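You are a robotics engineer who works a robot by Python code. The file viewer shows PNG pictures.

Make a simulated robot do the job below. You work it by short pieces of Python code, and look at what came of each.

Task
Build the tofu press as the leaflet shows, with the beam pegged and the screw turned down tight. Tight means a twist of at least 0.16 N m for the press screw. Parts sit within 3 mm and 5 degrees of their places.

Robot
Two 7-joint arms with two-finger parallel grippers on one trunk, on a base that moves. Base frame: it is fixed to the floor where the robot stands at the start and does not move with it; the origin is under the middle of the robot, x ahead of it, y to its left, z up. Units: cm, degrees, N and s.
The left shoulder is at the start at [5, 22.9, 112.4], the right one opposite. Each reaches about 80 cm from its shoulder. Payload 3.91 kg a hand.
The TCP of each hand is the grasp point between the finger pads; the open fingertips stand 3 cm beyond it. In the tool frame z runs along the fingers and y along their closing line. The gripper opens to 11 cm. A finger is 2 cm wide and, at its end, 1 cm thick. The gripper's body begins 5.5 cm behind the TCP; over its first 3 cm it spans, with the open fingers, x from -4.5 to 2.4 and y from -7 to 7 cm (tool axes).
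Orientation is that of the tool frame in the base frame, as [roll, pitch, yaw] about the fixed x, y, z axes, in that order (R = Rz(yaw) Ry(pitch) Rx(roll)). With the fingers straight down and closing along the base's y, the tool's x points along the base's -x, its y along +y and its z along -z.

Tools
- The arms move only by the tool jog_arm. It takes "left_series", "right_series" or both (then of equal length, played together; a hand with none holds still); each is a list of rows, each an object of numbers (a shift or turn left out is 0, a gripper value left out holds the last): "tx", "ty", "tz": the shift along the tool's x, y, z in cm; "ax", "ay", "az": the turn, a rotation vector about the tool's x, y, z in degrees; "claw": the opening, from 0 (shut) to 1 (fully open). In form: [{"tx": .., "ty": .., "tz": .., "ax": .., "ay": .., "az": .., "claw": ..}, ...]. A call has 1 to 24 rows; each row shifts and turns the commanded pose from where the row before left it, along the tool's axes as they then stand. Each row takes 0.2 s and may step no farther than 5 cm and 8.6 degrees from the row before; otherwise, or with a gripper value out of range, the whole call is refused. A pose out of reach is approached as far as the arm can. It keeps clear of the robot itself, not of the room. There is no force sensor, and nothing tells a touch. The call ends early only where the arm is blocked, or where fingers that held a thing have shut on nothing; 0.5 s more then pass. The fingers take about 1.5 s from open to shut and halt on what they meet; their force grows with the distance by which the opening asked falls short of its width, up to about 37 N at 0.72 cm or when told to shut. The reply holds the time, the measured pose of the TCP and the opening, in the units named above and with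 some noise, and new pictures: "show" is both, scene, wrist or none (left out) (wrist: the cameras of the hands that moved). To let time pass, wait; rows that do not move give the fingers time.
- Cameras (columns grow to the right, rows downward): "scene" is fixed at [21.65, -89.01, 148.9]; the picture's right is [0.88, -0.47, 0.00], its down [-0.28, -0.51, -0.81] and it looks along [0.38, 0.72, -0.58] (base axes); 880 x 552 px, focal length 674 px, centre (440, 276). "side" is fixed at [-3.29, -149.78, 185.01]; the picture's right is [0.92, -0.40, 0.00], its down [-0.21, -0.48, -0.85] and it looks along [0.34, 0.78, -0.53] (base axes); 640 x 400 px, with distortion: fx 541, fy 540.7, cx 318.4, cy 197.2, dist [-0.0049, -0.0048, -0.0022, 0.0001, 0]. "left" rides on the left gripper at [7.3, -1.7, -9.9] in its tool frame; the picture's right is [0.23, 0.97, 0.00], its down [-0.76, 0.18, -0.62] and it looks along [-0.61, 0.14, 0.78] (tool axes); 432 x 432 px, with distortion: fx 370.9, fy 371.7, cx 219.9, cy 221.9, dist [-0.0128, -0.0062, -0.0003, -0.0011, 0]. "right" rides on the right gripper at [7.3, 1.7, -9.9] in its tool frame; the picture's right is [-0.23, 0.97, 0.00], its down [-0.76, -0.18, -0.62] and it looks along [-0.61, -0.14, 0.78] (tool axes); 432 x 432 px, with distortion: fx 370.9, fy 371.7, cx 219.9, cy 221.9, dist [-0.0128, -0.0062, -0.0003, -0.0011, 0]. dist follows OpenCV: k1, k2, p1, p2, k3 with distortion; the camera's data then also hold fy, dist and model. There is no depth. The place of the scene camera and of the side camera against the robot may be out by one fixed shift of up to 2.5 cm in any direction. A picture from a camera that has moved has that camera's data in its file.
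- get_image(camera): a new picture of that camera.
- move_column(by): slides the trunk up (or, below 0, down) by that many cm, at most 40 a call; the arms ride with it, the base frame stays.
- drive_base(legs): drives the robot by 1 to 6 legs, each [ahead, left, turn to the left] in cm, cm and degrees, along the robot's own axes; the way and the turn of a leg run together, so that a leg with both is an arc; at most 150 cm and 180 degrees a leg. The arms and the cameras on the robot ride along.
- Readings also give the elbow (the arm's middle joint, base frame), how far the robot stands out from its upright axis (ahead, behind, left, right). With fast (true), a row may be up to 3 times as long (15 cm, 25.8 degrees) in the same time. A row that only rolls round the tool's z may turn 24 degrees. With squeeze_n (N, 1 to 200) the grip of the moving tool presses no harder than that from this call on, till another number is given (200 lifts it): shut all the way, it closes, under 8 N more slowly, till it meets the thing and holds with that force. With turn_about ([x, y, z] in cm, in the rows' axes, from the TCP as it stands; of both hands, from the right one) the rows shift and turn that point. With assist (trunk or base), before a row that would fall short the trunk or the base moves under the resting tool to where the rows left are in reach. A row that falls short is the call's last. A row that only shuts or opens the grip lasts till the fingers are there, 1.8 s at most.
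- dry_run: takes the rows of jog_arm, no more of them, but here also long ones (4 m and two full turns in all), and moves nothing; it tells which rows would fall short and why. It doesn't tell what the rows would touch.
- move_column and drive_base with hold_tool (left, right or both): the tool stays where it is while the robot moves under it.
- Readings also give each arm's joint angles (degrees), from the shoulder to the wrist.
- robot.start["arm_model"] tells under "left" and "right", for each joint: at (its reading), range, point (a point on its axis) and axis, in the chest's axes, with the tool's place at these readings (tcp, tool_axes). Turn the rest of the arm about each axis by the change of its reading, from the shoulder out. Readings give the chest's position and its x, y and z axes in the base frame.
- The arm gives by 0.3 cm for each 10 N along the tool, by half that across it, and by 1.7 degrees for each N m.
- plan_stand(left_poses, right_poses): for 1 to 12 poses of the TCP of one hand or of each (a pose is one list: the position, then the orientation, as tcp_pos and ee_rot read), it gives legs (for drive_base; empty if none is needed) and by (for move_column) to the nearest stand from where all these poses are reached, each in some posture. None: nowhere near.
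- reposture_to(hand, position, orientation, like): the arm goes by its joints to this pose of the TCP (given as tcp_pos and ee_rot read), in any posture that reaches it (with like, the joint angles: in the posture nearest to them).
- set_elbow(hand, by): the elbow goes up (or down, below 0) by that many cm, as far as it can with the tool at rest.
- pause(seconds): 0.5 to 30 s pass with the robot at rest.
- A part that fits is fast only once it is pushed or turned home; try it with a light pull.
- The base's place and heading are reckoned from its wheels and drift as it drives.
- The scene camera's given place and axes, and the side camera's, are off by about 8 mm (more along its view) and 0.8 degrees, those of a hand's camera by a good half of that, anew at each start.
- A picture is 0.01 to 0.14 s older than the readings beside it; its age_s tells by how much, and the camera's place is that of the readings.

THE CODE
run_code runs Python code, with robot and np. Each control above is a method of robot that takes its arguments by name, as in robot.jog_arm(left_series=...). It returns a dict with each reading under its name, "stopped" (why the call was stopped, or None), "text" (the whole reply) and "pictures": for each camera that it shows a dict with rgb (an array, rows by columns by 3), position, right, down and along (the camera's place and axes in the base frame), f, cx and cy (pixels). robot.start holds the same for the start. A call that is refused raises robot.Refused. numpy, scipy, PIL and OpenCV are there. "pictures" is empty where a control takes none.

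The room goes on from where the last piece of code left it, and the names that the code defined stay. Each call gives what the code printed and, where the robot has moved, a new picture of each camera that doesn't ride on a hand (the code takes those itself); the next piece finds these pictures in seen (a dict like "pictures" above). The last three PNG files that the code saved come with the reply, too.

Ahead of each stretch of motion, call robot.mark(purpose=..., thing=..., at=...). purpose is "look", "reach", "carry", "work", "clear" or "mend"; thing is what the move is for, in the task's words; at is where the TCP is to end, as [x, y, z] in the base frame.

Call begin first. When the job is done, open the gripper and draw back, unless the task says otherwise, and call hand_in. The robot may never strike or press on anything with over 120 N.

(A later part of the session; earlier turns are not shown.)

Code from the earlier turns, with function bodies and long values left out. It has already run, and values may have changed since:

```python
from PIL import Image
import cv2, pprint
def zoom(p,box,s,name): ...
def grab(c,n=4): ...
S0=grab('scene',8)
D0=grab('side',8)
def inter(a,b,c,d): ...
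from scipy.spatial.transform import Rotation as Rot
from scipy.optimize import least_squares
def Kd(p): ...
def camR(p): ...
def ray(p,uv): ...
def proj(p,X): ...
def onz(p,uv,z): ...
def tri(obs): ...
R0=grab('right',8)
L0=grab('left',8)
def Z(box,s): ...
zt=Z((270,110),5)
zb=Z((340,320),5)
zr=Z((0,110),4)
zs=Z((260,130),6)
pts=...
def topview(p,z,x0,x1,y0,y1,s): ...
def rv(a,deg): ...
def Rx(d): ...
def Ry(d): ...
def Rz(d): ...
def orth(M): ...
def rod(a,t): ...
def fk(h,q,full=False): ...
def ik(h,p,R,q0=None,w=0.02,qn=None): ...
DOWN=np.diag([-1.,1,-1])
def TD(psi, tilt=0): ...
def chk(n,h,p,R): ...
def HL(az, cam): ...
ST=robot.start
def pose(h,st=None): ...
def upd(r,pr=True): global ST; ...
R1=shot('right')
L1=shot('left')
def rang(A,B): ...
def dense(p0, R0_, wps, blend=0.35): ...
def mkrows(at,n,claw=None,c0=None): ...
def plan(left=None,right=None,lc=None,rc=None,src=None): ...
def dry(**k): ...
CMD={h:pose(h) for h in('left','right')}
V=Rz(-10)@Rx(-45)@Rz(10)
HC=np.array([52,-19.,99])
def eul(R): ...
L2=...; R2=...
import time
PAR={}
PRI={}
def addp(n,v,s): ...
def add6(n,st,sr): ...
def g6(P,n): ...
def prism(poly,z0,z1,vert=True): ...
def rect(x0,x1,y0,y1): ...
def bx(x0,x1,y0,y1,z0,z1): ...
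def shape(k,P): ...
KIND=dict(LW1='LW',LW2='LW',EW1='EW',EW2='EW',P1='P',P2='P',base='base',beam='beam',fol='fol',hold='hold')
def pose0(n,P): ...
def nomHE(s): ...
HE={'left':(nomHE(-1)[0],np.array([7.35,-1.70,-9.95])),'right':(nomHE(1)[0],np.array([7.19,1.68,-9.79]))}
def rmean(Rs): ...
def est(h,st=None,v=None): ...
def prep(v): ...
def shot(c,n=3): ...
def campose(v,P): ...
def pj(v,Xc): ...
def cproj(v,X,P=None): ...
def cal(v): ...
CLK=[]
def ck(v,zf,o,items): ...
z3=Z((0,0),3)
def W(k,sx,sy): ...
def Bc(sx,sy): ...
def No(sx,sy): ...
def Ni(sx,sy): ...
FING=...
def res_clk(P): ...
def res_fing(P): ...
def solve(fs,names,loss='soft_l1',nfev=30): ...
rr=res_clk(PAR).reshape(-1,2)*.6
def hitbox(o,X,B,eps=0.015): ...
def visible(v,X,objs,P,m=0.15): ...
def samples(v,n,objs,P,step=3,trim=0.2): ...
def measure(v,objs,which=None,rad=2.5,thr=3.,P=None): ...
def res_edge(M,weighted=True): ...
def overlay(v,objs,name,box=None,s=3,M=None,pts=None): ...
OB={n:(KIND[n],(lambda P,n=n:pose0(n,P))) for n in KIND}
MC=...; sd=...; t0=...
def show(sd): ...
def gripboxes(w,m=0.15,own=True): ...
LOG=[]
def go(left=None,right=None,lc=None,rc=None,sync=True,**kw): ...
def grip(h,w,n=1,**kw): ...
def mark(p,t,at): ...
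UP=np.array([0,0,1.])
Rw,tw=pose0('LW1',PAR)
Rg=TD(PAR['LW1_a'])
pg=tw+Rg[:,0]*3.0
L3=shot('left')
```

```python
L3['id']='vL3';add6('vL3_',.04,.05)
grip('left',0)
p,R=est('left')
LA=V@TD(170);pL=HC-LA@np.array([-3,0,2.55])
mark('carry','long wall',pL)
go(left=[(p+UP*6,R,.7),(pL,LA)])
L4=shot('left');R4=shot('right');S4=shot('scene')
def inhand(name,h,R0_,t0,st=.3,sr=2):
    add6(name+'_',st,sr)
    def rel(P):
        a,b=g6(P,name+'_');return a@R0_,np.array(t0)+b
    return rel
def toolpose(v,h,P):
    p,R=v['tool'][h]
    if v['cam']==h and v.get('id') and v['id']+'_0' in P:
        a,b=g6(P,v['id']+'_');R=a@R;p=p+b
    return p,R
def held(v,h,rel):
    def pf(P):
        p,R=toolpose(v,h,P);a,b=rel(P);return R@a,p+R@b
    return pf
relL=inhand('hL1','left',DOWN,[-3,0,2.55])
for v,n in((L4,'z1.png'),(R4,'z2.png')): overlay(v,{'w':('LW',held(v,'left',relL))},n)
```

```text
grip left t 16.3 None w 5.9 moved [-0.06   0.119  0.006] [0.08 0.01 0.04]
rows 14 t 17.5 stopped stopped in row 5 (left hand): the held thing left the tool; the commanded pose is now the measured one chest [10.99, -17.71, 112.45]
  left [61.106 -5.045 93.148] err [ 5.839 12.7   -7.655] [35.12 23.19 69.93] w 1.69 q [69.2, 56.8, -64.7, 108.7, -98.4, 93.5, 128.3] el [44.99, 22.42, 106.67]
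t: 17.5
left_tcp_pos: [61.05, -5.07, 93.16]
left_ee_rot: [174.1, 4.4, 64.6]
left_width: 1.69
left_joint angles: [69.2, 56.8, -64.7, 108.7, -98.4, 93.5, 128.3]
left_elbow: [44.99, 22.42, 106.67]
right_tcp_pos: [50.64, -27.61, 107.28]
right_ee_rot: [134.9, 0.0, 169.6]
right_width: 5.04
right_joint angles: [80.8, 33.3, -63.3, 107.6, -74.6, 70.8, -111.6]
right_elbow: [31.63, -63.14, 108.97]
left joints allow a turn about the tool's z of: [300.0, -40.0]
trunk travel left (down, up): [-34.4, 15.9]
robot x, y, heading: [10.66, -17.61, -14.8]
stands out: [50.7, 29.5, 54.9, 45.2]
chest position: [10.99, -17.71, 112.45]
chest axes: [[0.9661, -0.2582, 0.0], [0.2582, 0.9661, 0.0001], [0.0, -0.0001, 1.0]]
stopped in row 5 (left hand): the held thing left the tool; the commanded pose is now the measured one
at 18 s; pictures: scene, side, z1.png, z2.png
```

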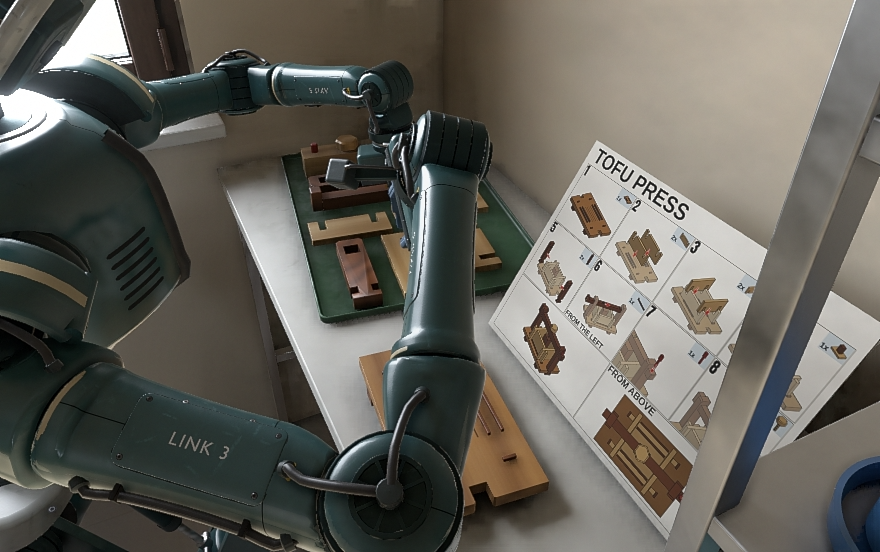

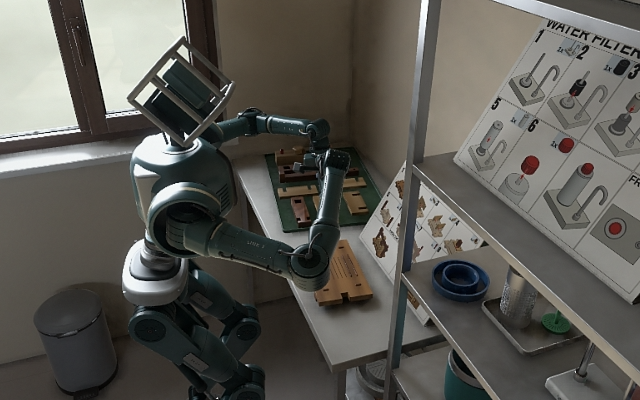

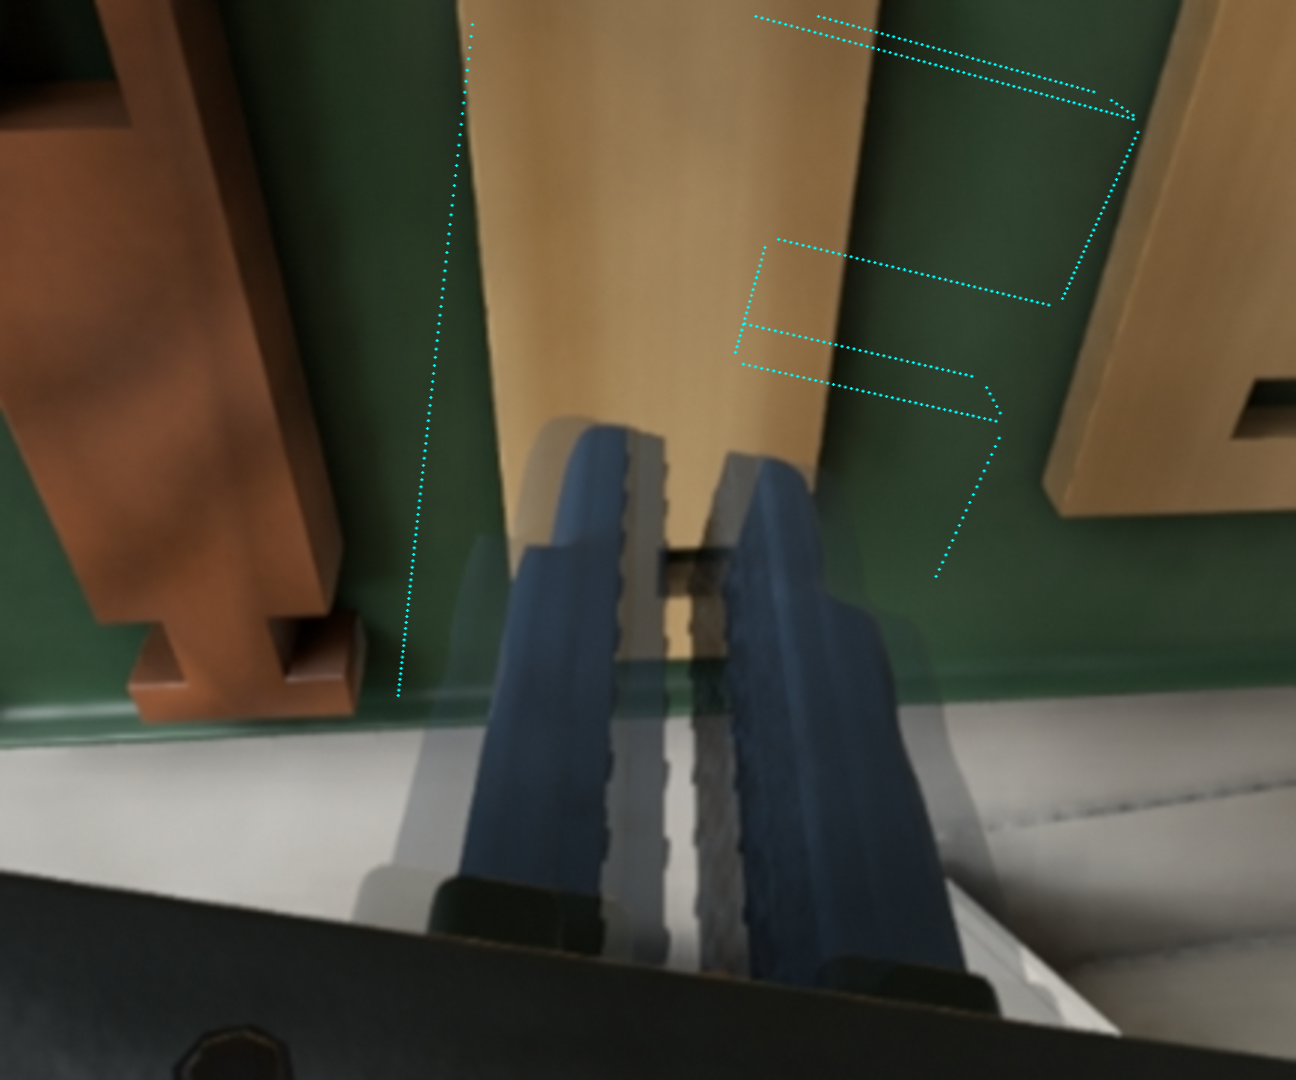

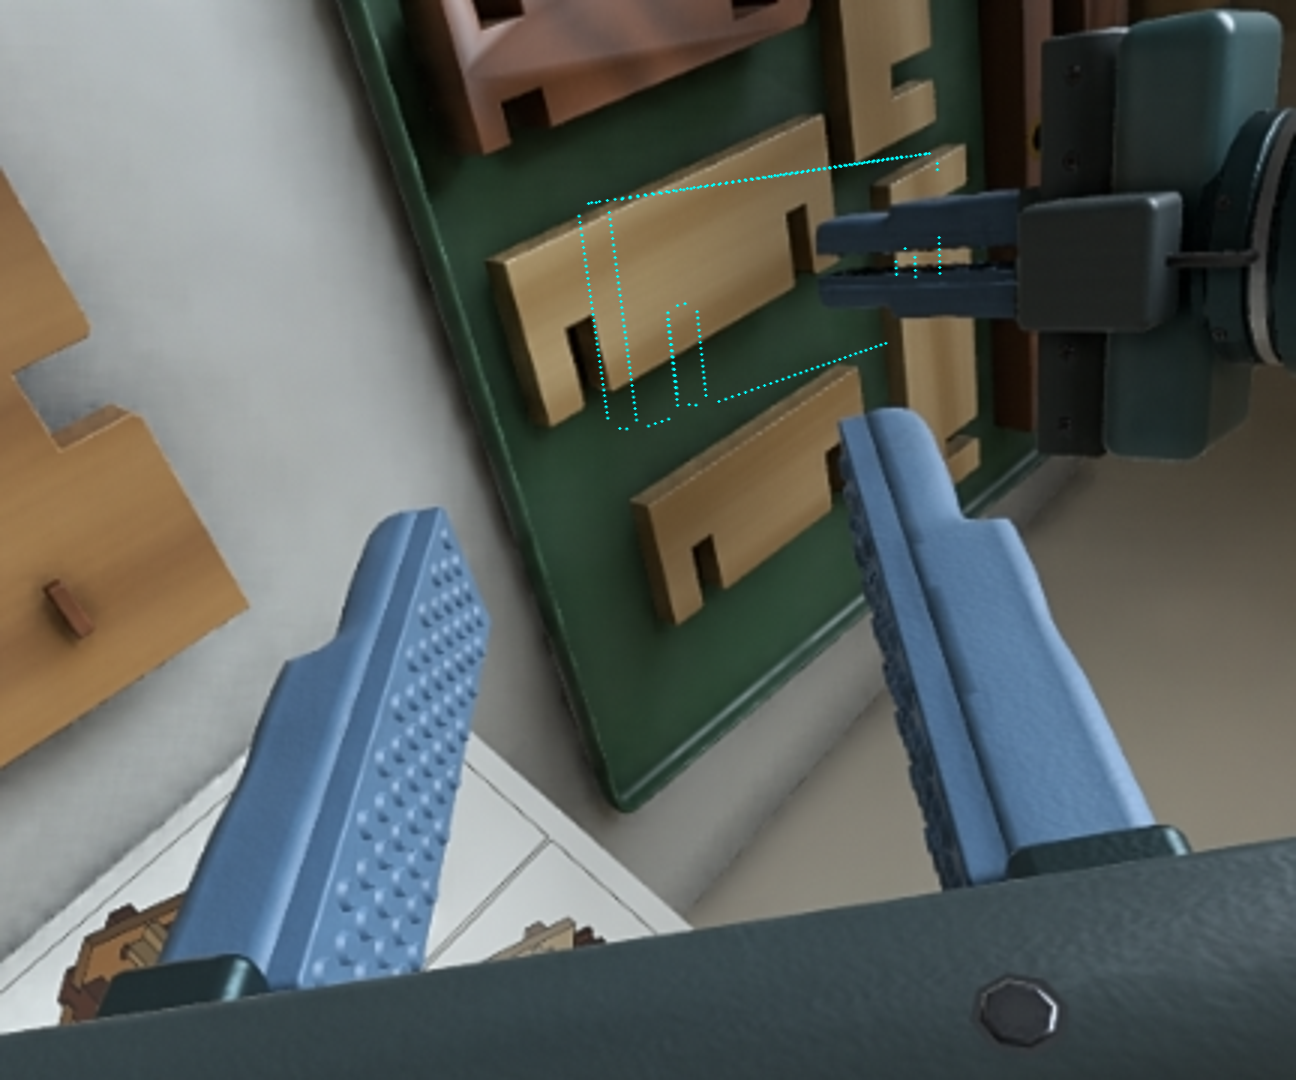

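```python
L5=shot('left');R5=shot('right');S5=shot('scene')
def fpts(v,h,w=None):
    p,R=v['tool'][h];w=v['st'][h+'_width'] if w is None else w
    return [p+R@np.array([sx,sy*(w/2+o),z]) for sx in(1,-1) for sy in(1,-1) for z in(3,0,-5.5) for o in(0,1)]
overlay(R5,{k:OB[k] for k in('LW1','EW1')},'z1.png',(150,0,432,170),5,pts=fpts(R5,'left',0))
overlay(L5,{k:OB[k] for k in('LW1','EW1','P1')},'z2.png',pts=fpts(L5,'left',0))
im=np.clip((L3['rgb']/255.)**0.6*300,0,255).astype(np.uint8);zoom(im,(0,80,432,330),3.5,'z3.png')
```

```text
at 18 s; pictures: z1.png, z2.png, z3.png
```

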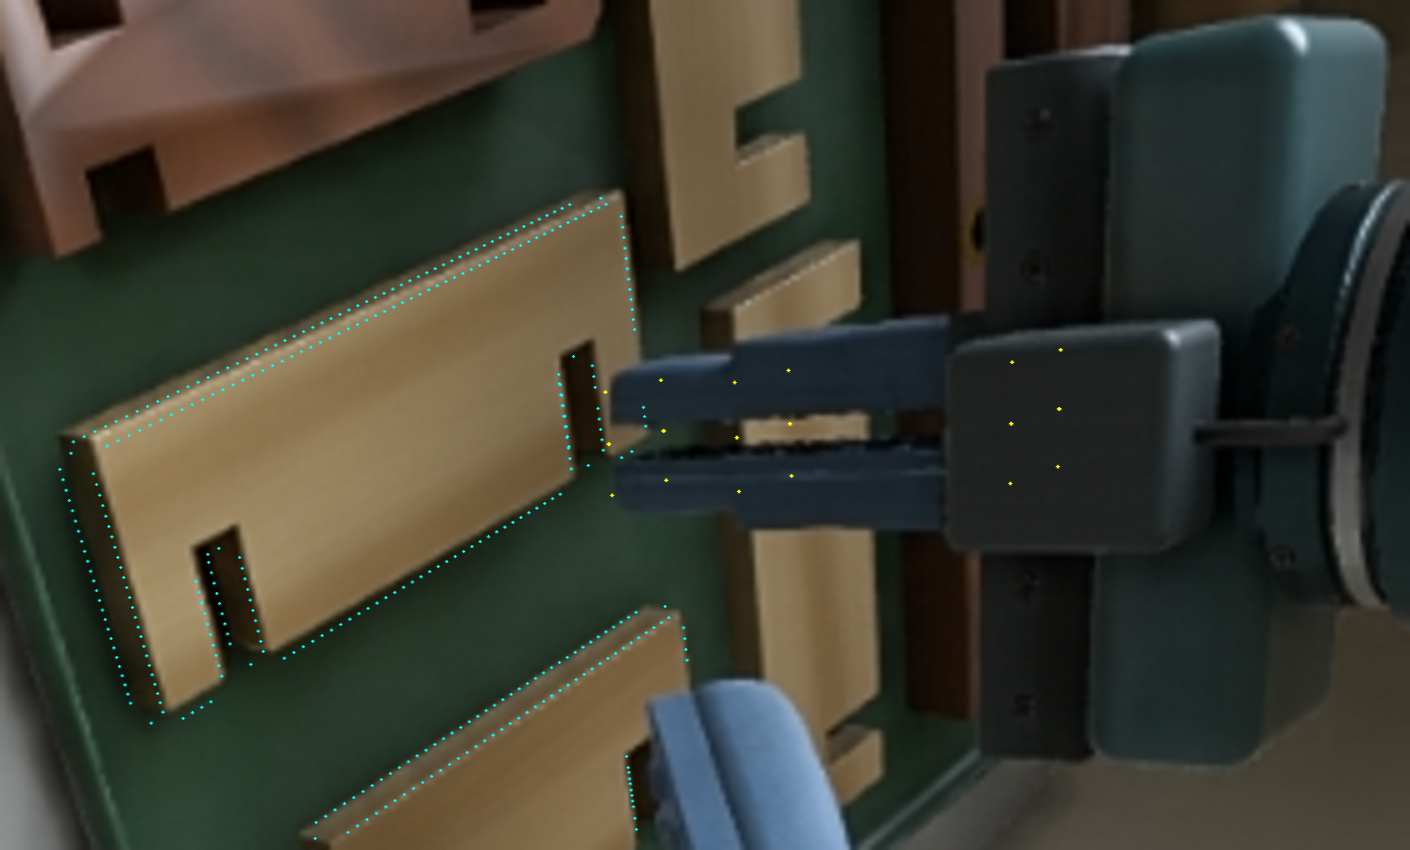

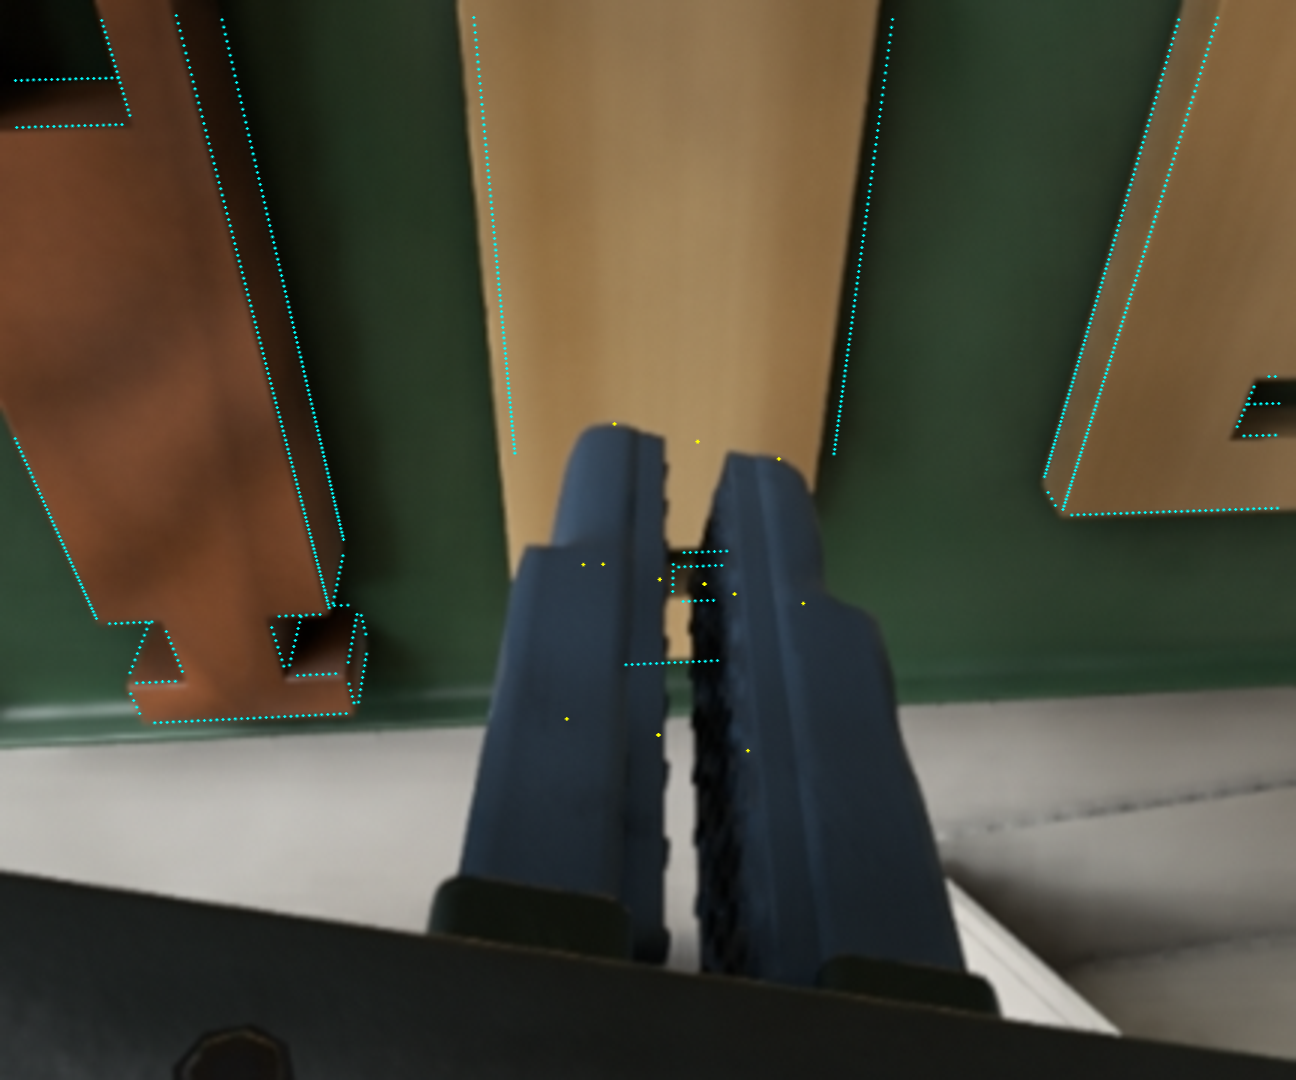

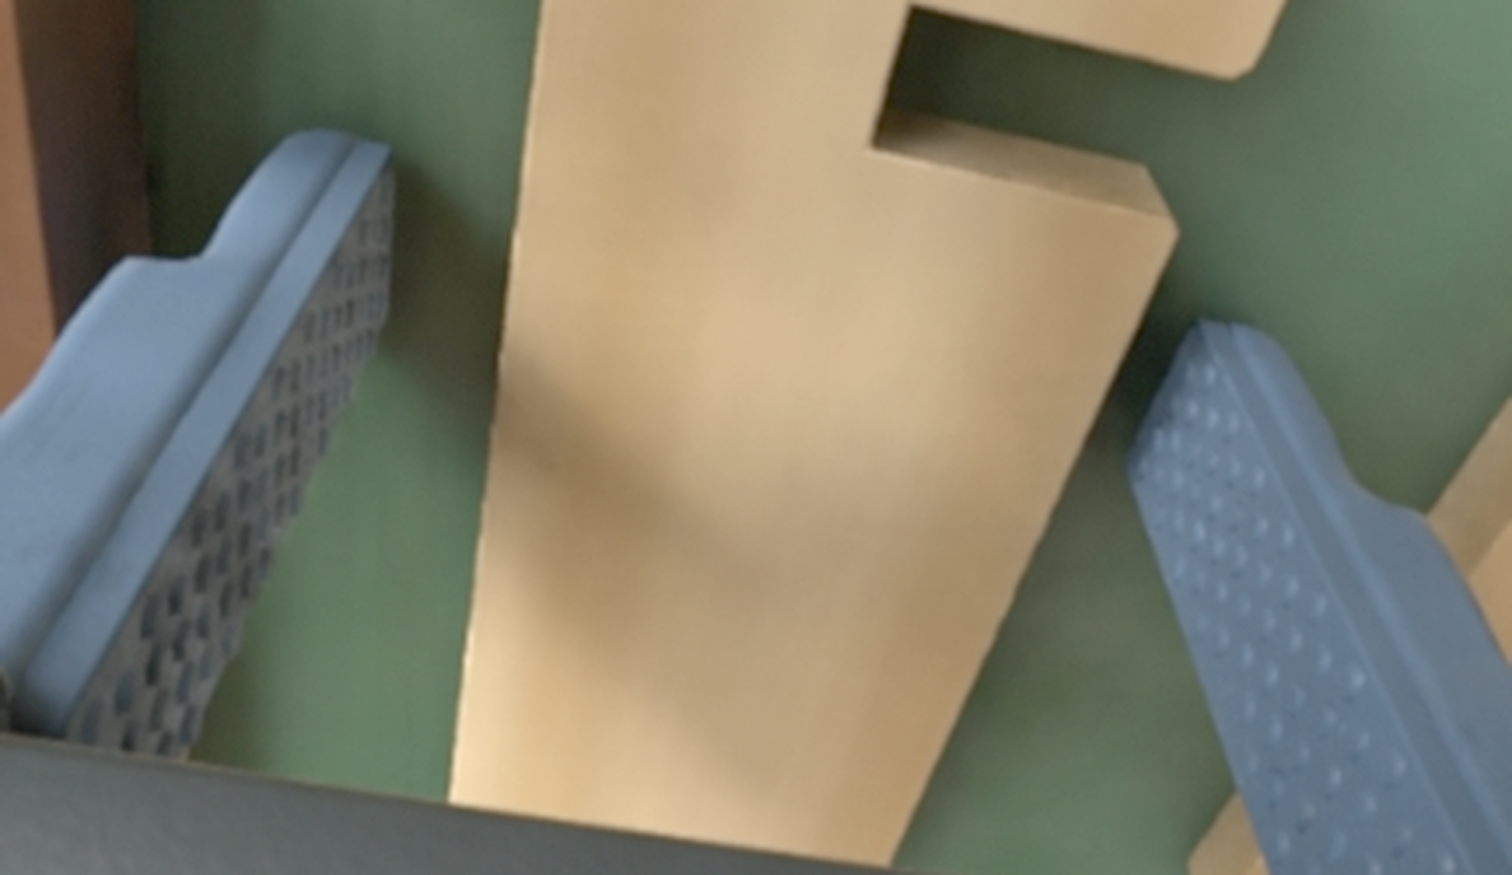

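```python
def vid(v,n): v['id']='v'+n;add6('v'+n+'_',.04,.05);return [f'v{n}_{i}' for i in range(6)]
KIND['LW1b']='LW'
for s in 'xya': addp('LW1b_'+s,PAR['LW1_'+s]+{'x':-.22,'y':.1,'a':0}[s],5)
OBb={k:v for k,v in OB.items() if k!='LW1'};OBb['LW1b']=('LW',lambda P:pose0('LW1b',P))
vid(L5,'L5');vid(R5,'R5')
CAL=[(v,OB) for v in(S0,R0,R1,R2,L1,L2,L3)]+[(L5,OBb),(R5,OBb)]
for it in range(2):
    MC=sum([measure(v,o,rad=2.5) for v,o in CAL],[])
    sd=solve([lambda P:res_clk(P)*.5,res_fing,res_edge(MC)],[k for k in PAR if not k.startswith('hL1')],nfev=10)
show({k:sd[k] for k in sd if k[:2] in('zt','zb','he','fz','fo','fa','LW','WT','ba')})
Rw,tw=pose0('LW1b',PAR)
Rg=TD(PAR['LW1b_a']);pg=tw.copy();pg[2]=PAR['zt']+3.03
mark('mend','long wall',pg)
p,R=est('left')
go(left=[(pg+UP*3.5,Rg,.25),(pg,Rg,.3)],lc=8.2)
L6=shot('left')
grip('left',0)
L7=shot('left');R7=shot('right')
overlay(L6,OBb,'z1.png',s=2);overlay(L7,OBb,'z2.png',s=2);overlay(R7,OBb,'z3.png',(150,0,432,170),5,pts=fpts(R7,'left'))
```

```text
zt=82.40±0.04, zb=85.25±0.05, WT=1.16±0.01, fa=0.97±0.01, fz=2.96±0.05, fo=0.10±0.02, heL0=-0.56±0.03, heL1=-0.02±0.02, heL2=0.95±0.05, heL3=0.47±0.05, heL4=-0.38±0.05, heL5=-0.07±0.05, heR0=0.32±0.03, heR1=0.20±0.02, heR2=0.01±0.05, heR3=0.21±0.04, heR4=-0.19±0.05, heR5=0.28±0.05, LW1_x=61.76±0.02, LW1_y=-5.83±0.02, LW1_a=-102.62±0.06, LW2_x=74.39±0.03, LW2_y=7.36±0.03, LW2_a=-12.60±0.09, base_x=49.30±0.04, base_y=-38.55±0.04, base_a=-10.33±0.06, fol_x=77.34±0.05, fol_y=27.07±0.05, fol_a=-12.38±0.19, LW1b_x=61.58±0.02, LW1b_y=-5.62±0.03, LW1b_a=-102.95±0.09
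rows 10 t 20.2 stopped None chest [10.99, -17.71, 112.46]
  left [61.645 -5.615 85.44 ] err [0.064 0.001 0.006] [-0.02  0.   -0.08] w 8.23 q [63.8, 50.6, -70.1, 101.5, -106.1, 92.3, 139.7] el [46.19, 20.05, 103.76]
grip left t 21.8 None w 5.9 moved [ 0.002 -0.028  0.046] [-0.02 -0.05 -0.1 ]
at 22 s; pictures: scene, side, z1.png, z2.png, z3.png
```

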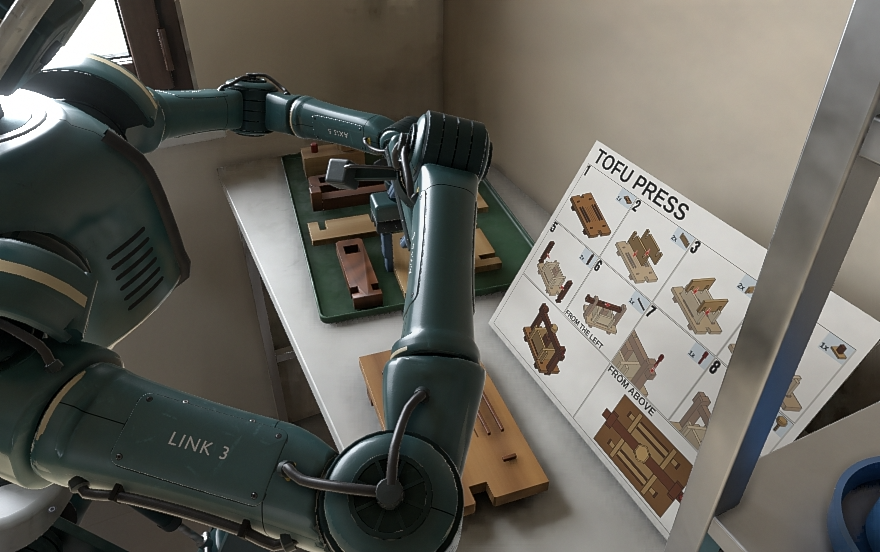

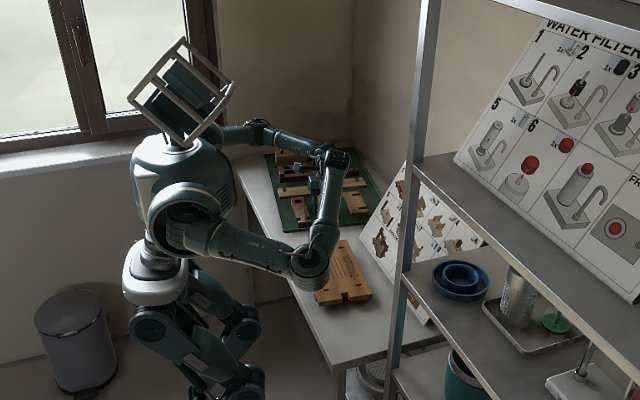

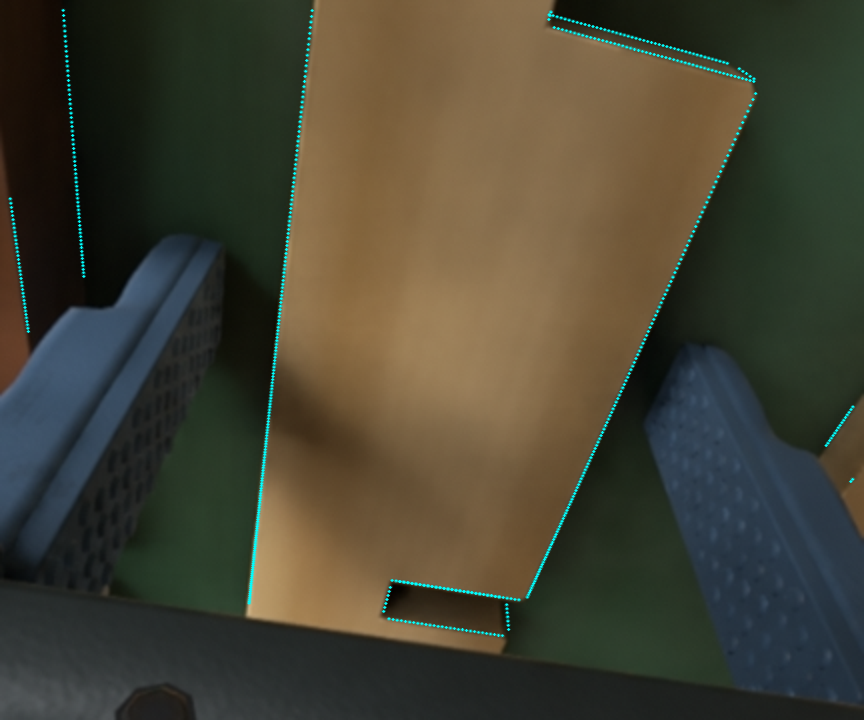

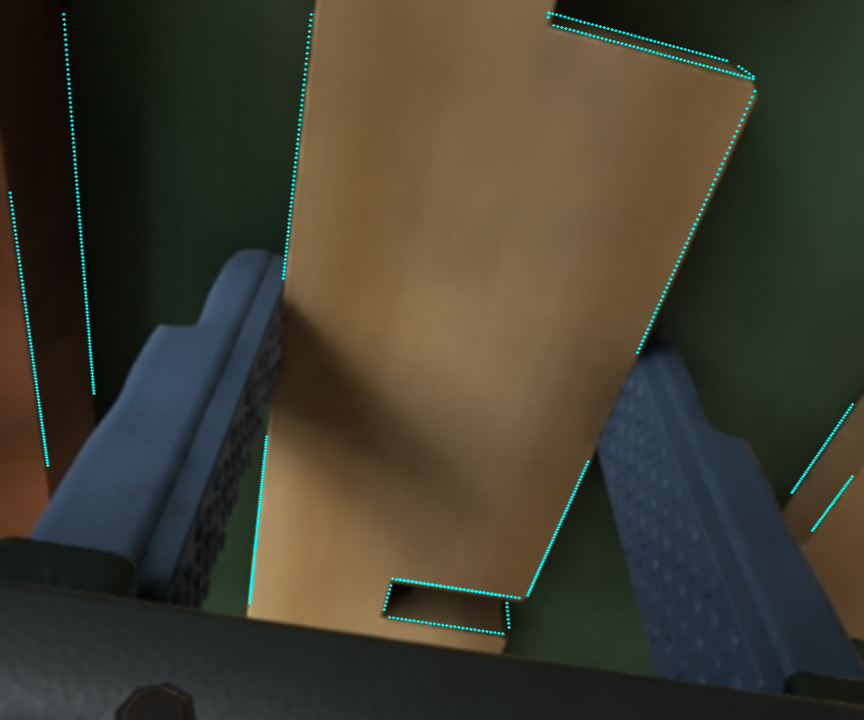

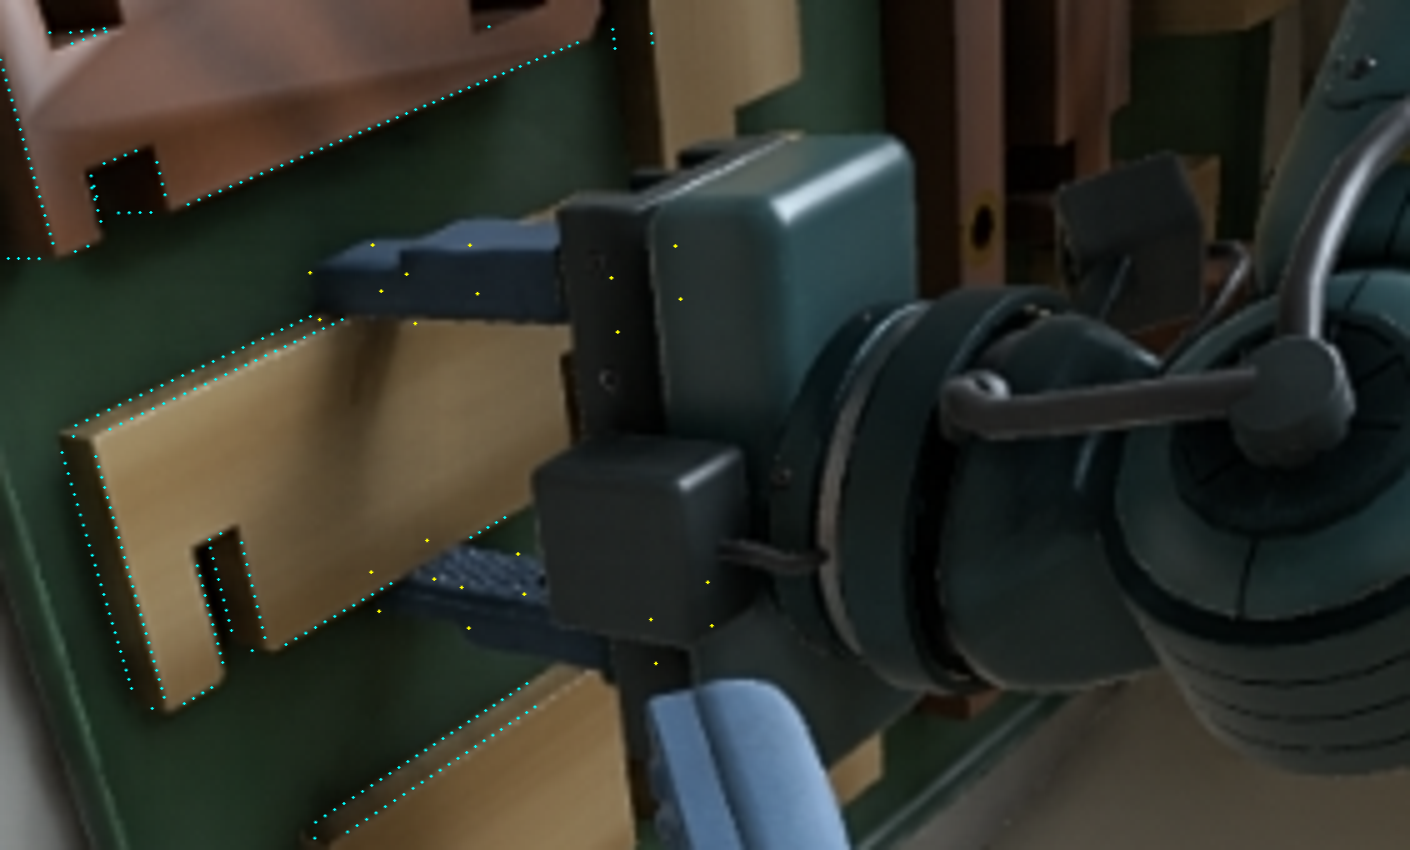

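```python
p,R=est('left')
mark('carry','long wall',p+UP*4)
go(left=[(p+UP*4,R,.2)],lc=0)
L8=shot('left');R8=shot('right')
relL=inhand('hL1','left',DOWN,[0,0,2.45])
overlay(L8,{'w':('LW',held(L8,'left',relL))},'z1.png',s=2);overlay(R8,{'w':('LW',held(R8,'left',relL))},'z2.png',(150,0,432,170),5)
```

```text
rows 5 t 23.2 stopped None chest [10.99, -17.71, 112.45]
  left [61.708 -5.633 89.416] err [ 0.06   0.009 -0.069] [0.04 0.02 0.06] w 5.9 q [67.5, 50.9, -67.9, 102.9, -102.8, 97.1, 140.4] el [46.73, 19.93, 105.03]
at 23 s; pictures: scene, side, z1.png, z2.png
```

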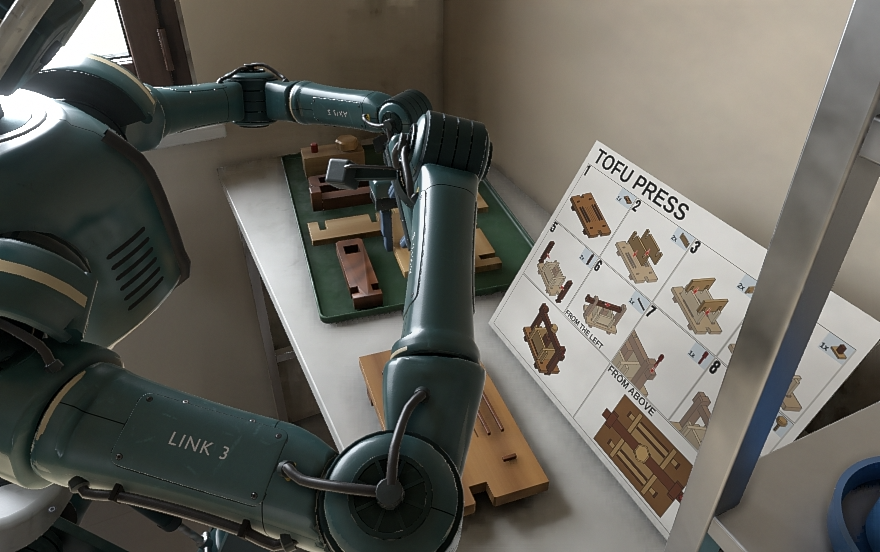

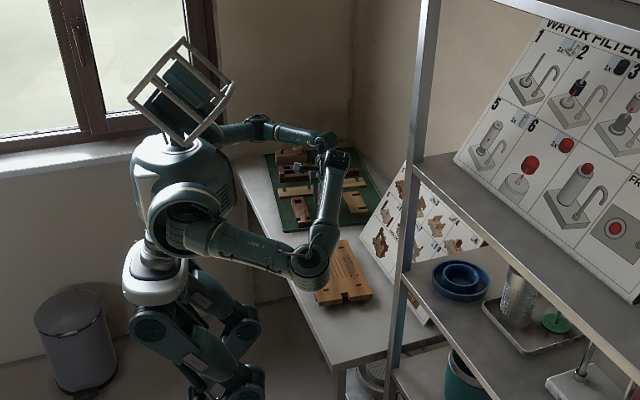

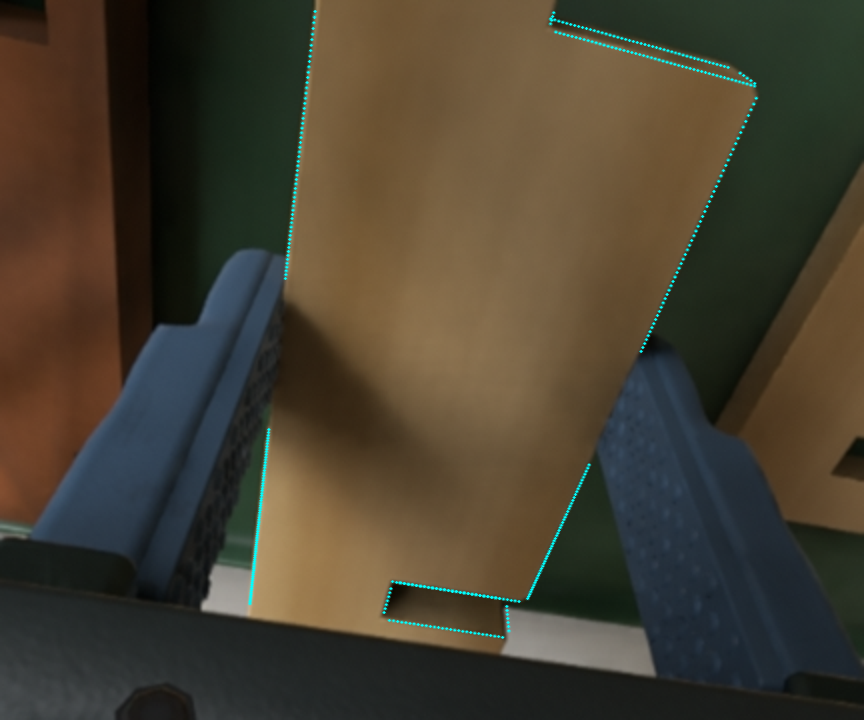

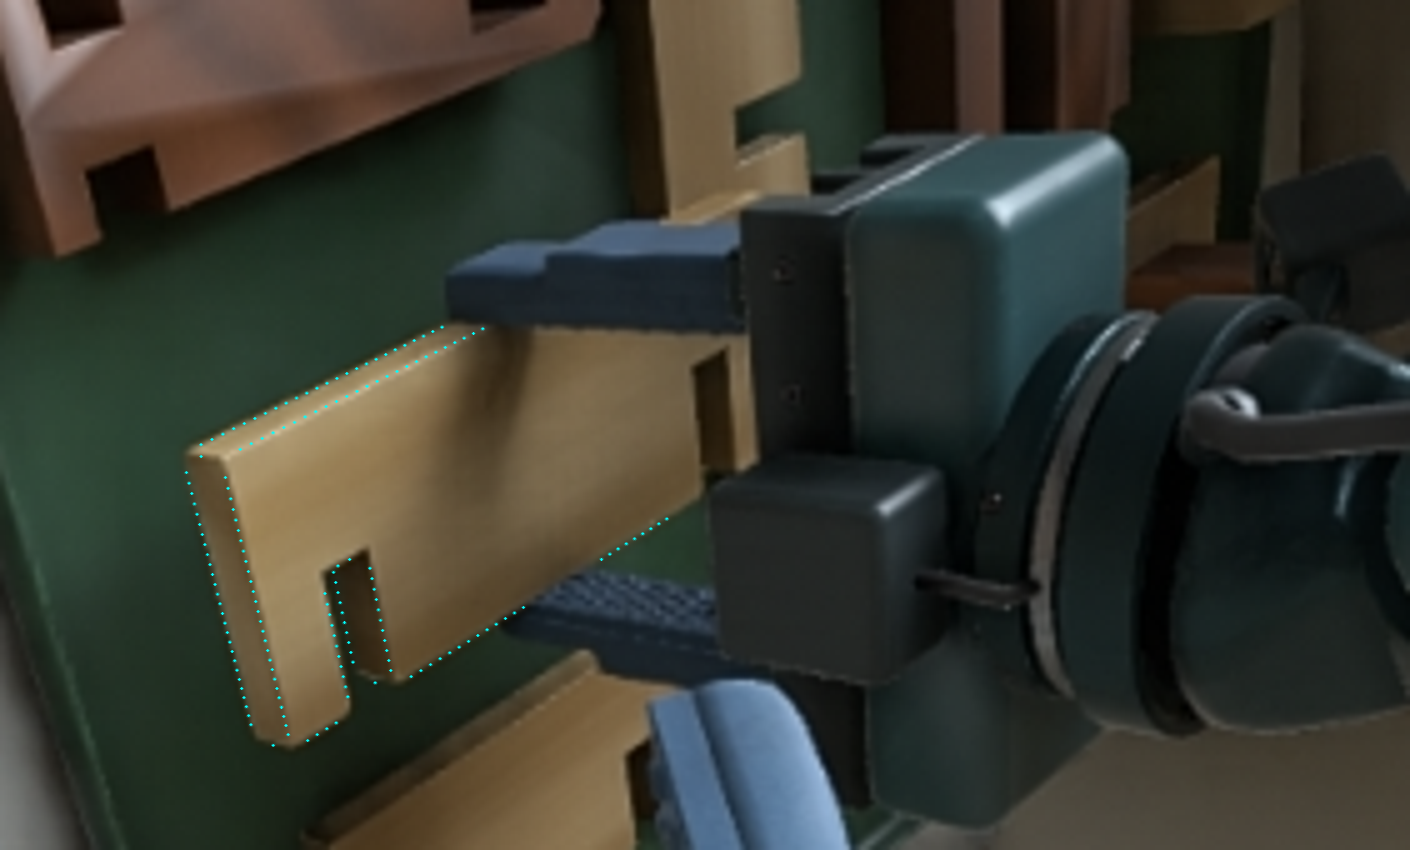

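```python
FAR=Rz(-10)@[1,0,0]
pL=HC+2.6*FAR-LA@np.array([0,0,2.45])
mark('carry','long wall',pL)
p,R=est('left')
go(left=[(p+UP*2,R,.5),(pL,LA,.8)],lc=0)
L9=shot('left');R9=shot('right')
def fit(obs,names,rads=(5,3,2),extra=[],pr=True):
    for rad in rads:
        M=sum([measure(v,o,w,rad=rad) for v,o,w in obs],[])
        sd=solve([res_edge(M)]+extra,names,nfev=15)
    if pr:
        show(sd);print('rms',[(m['v']['cam'],m['n'],len(m['I']),round(float(np.sqrt((res_edge([m],False)(PAR)**2).mean())),2)) for m in M])
    return M
def n6(n): return [f'{n}_{i}' for i in range(6)]
oL={'w':('LW',held(L9,'left',relL))};oR={'w':('LW',held(R9,'left',relL))}
M=fit([(L9,oL,['w']),(R9,oR,['w'])],n6('hL1')+vid(R9,'R9'))
overlay(L9,oL,'z1.png',s=2,M=M);overlay(R9,oR,'z2.png',M=M)
```

```text
rows 16 t 26.9 stopped None chest [10.99, -17.71, 112.5]
  left [ 54.814 -17.69  100.618] err [-0.048  0.055 -0.114] [-0.14  0.   -0.25] w 5.9 q [61.3, 52.7, -51.4, 114.5, -77.2, 71.1, 59.3] el [45.4, 21.55, 103.95]
hL1_0=0.04±0.00, hL1_1=-0.02±0.00, hL1_2=-0.04±0.01, hL1_3=0.30±0.11, hL1_4=-0.07±0.05, hL1_5=0.11±0.04
rms [('left', 'w', 279, 0.55), ('right', 'w', 150, 0.55)]
at 27 s; pictures: scene, side, z1.png, z2.png
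```

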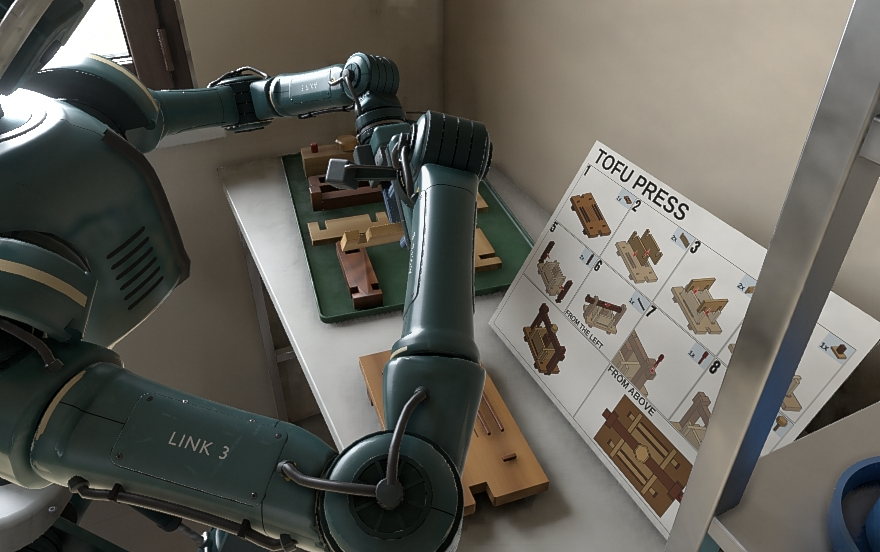

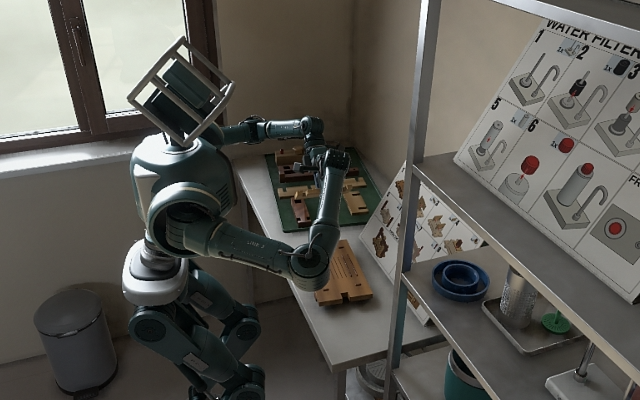

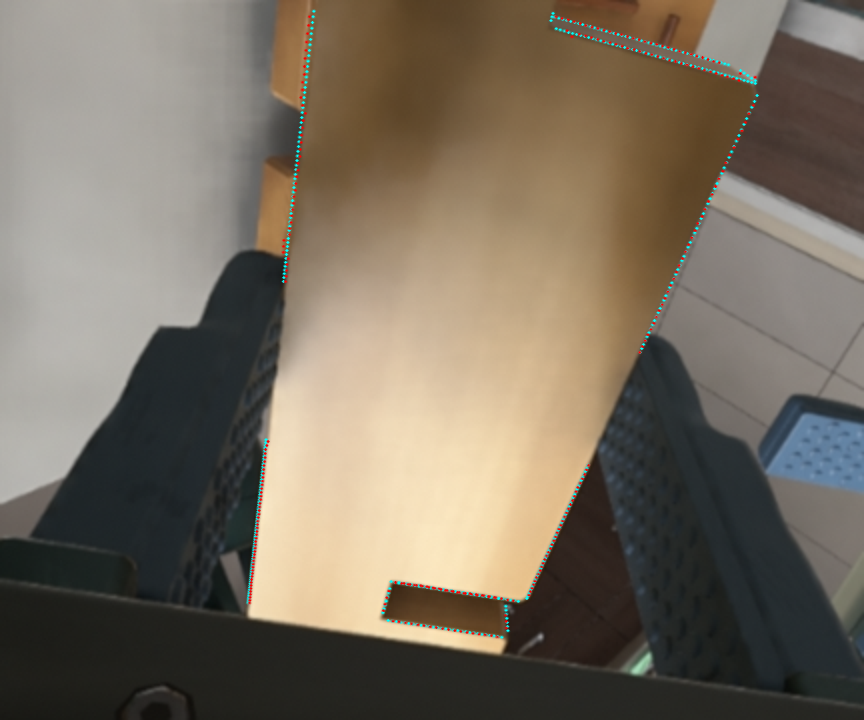

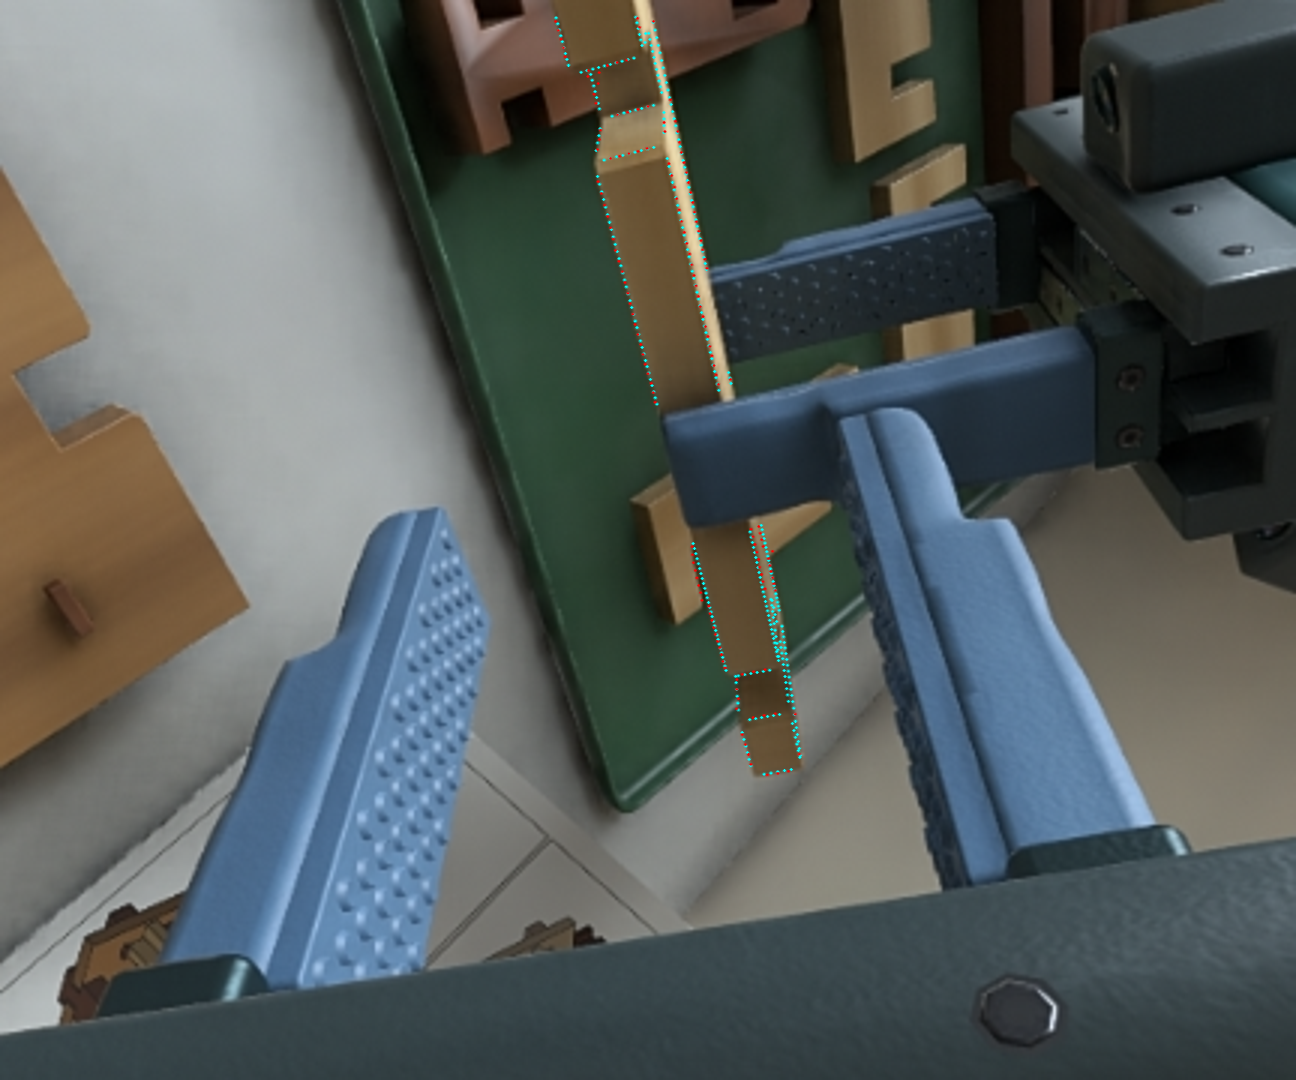

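```python
Rw,tw=held(L9,'left',relL)(PAR)
GW=np.array([[1,0,0],[0,0,1],[0,-1,0]],float).T   # right tool axes in the wall's frame
Rr=Rw@GW;pr_=tw+Rw@[2.6,2.5,0]
mark('reach','long wall',pr_)
go(right=[(pr_-Rr[:,2]*5.5,Rr,.6),(pr_,Rr,.4)],rc=3.4)
R10=shot('right');L10=shot('left')
overlay(R10,{'w':('LW',held(R10,'left',relL))},'z1.png',s=2);overlay(L10,{'w':('LW',held(L10,'left',relL))},'z2.png',s=2)
p,R=R10['tool']['right'];Rw,tw=held(R10,'left',relL)(PAR);print(R.T@(tw-p),np.degrees(Rot.from_matrix(R.T@Rw@GW).as_rotvec()))
```

```text
rows 5 t 28.2 stopped None chest [11.0, -17.69, 112.5]
  right [ 51.689 -20.591 100.691] err [ 0.03  -0.005 -0.008] [-0.13 -0.03 -0.08] w 3.44 q [76.1, 23.6, -70.9, 105.5, -86.4, 62.7, -107.4] el [34.53, -58.52, 106.06]
[-2.624  0.02   2.51 ] [-0.127  0.112 -0.036]
at 28 s; pictures: scene, side, z1.png, z2.png
```

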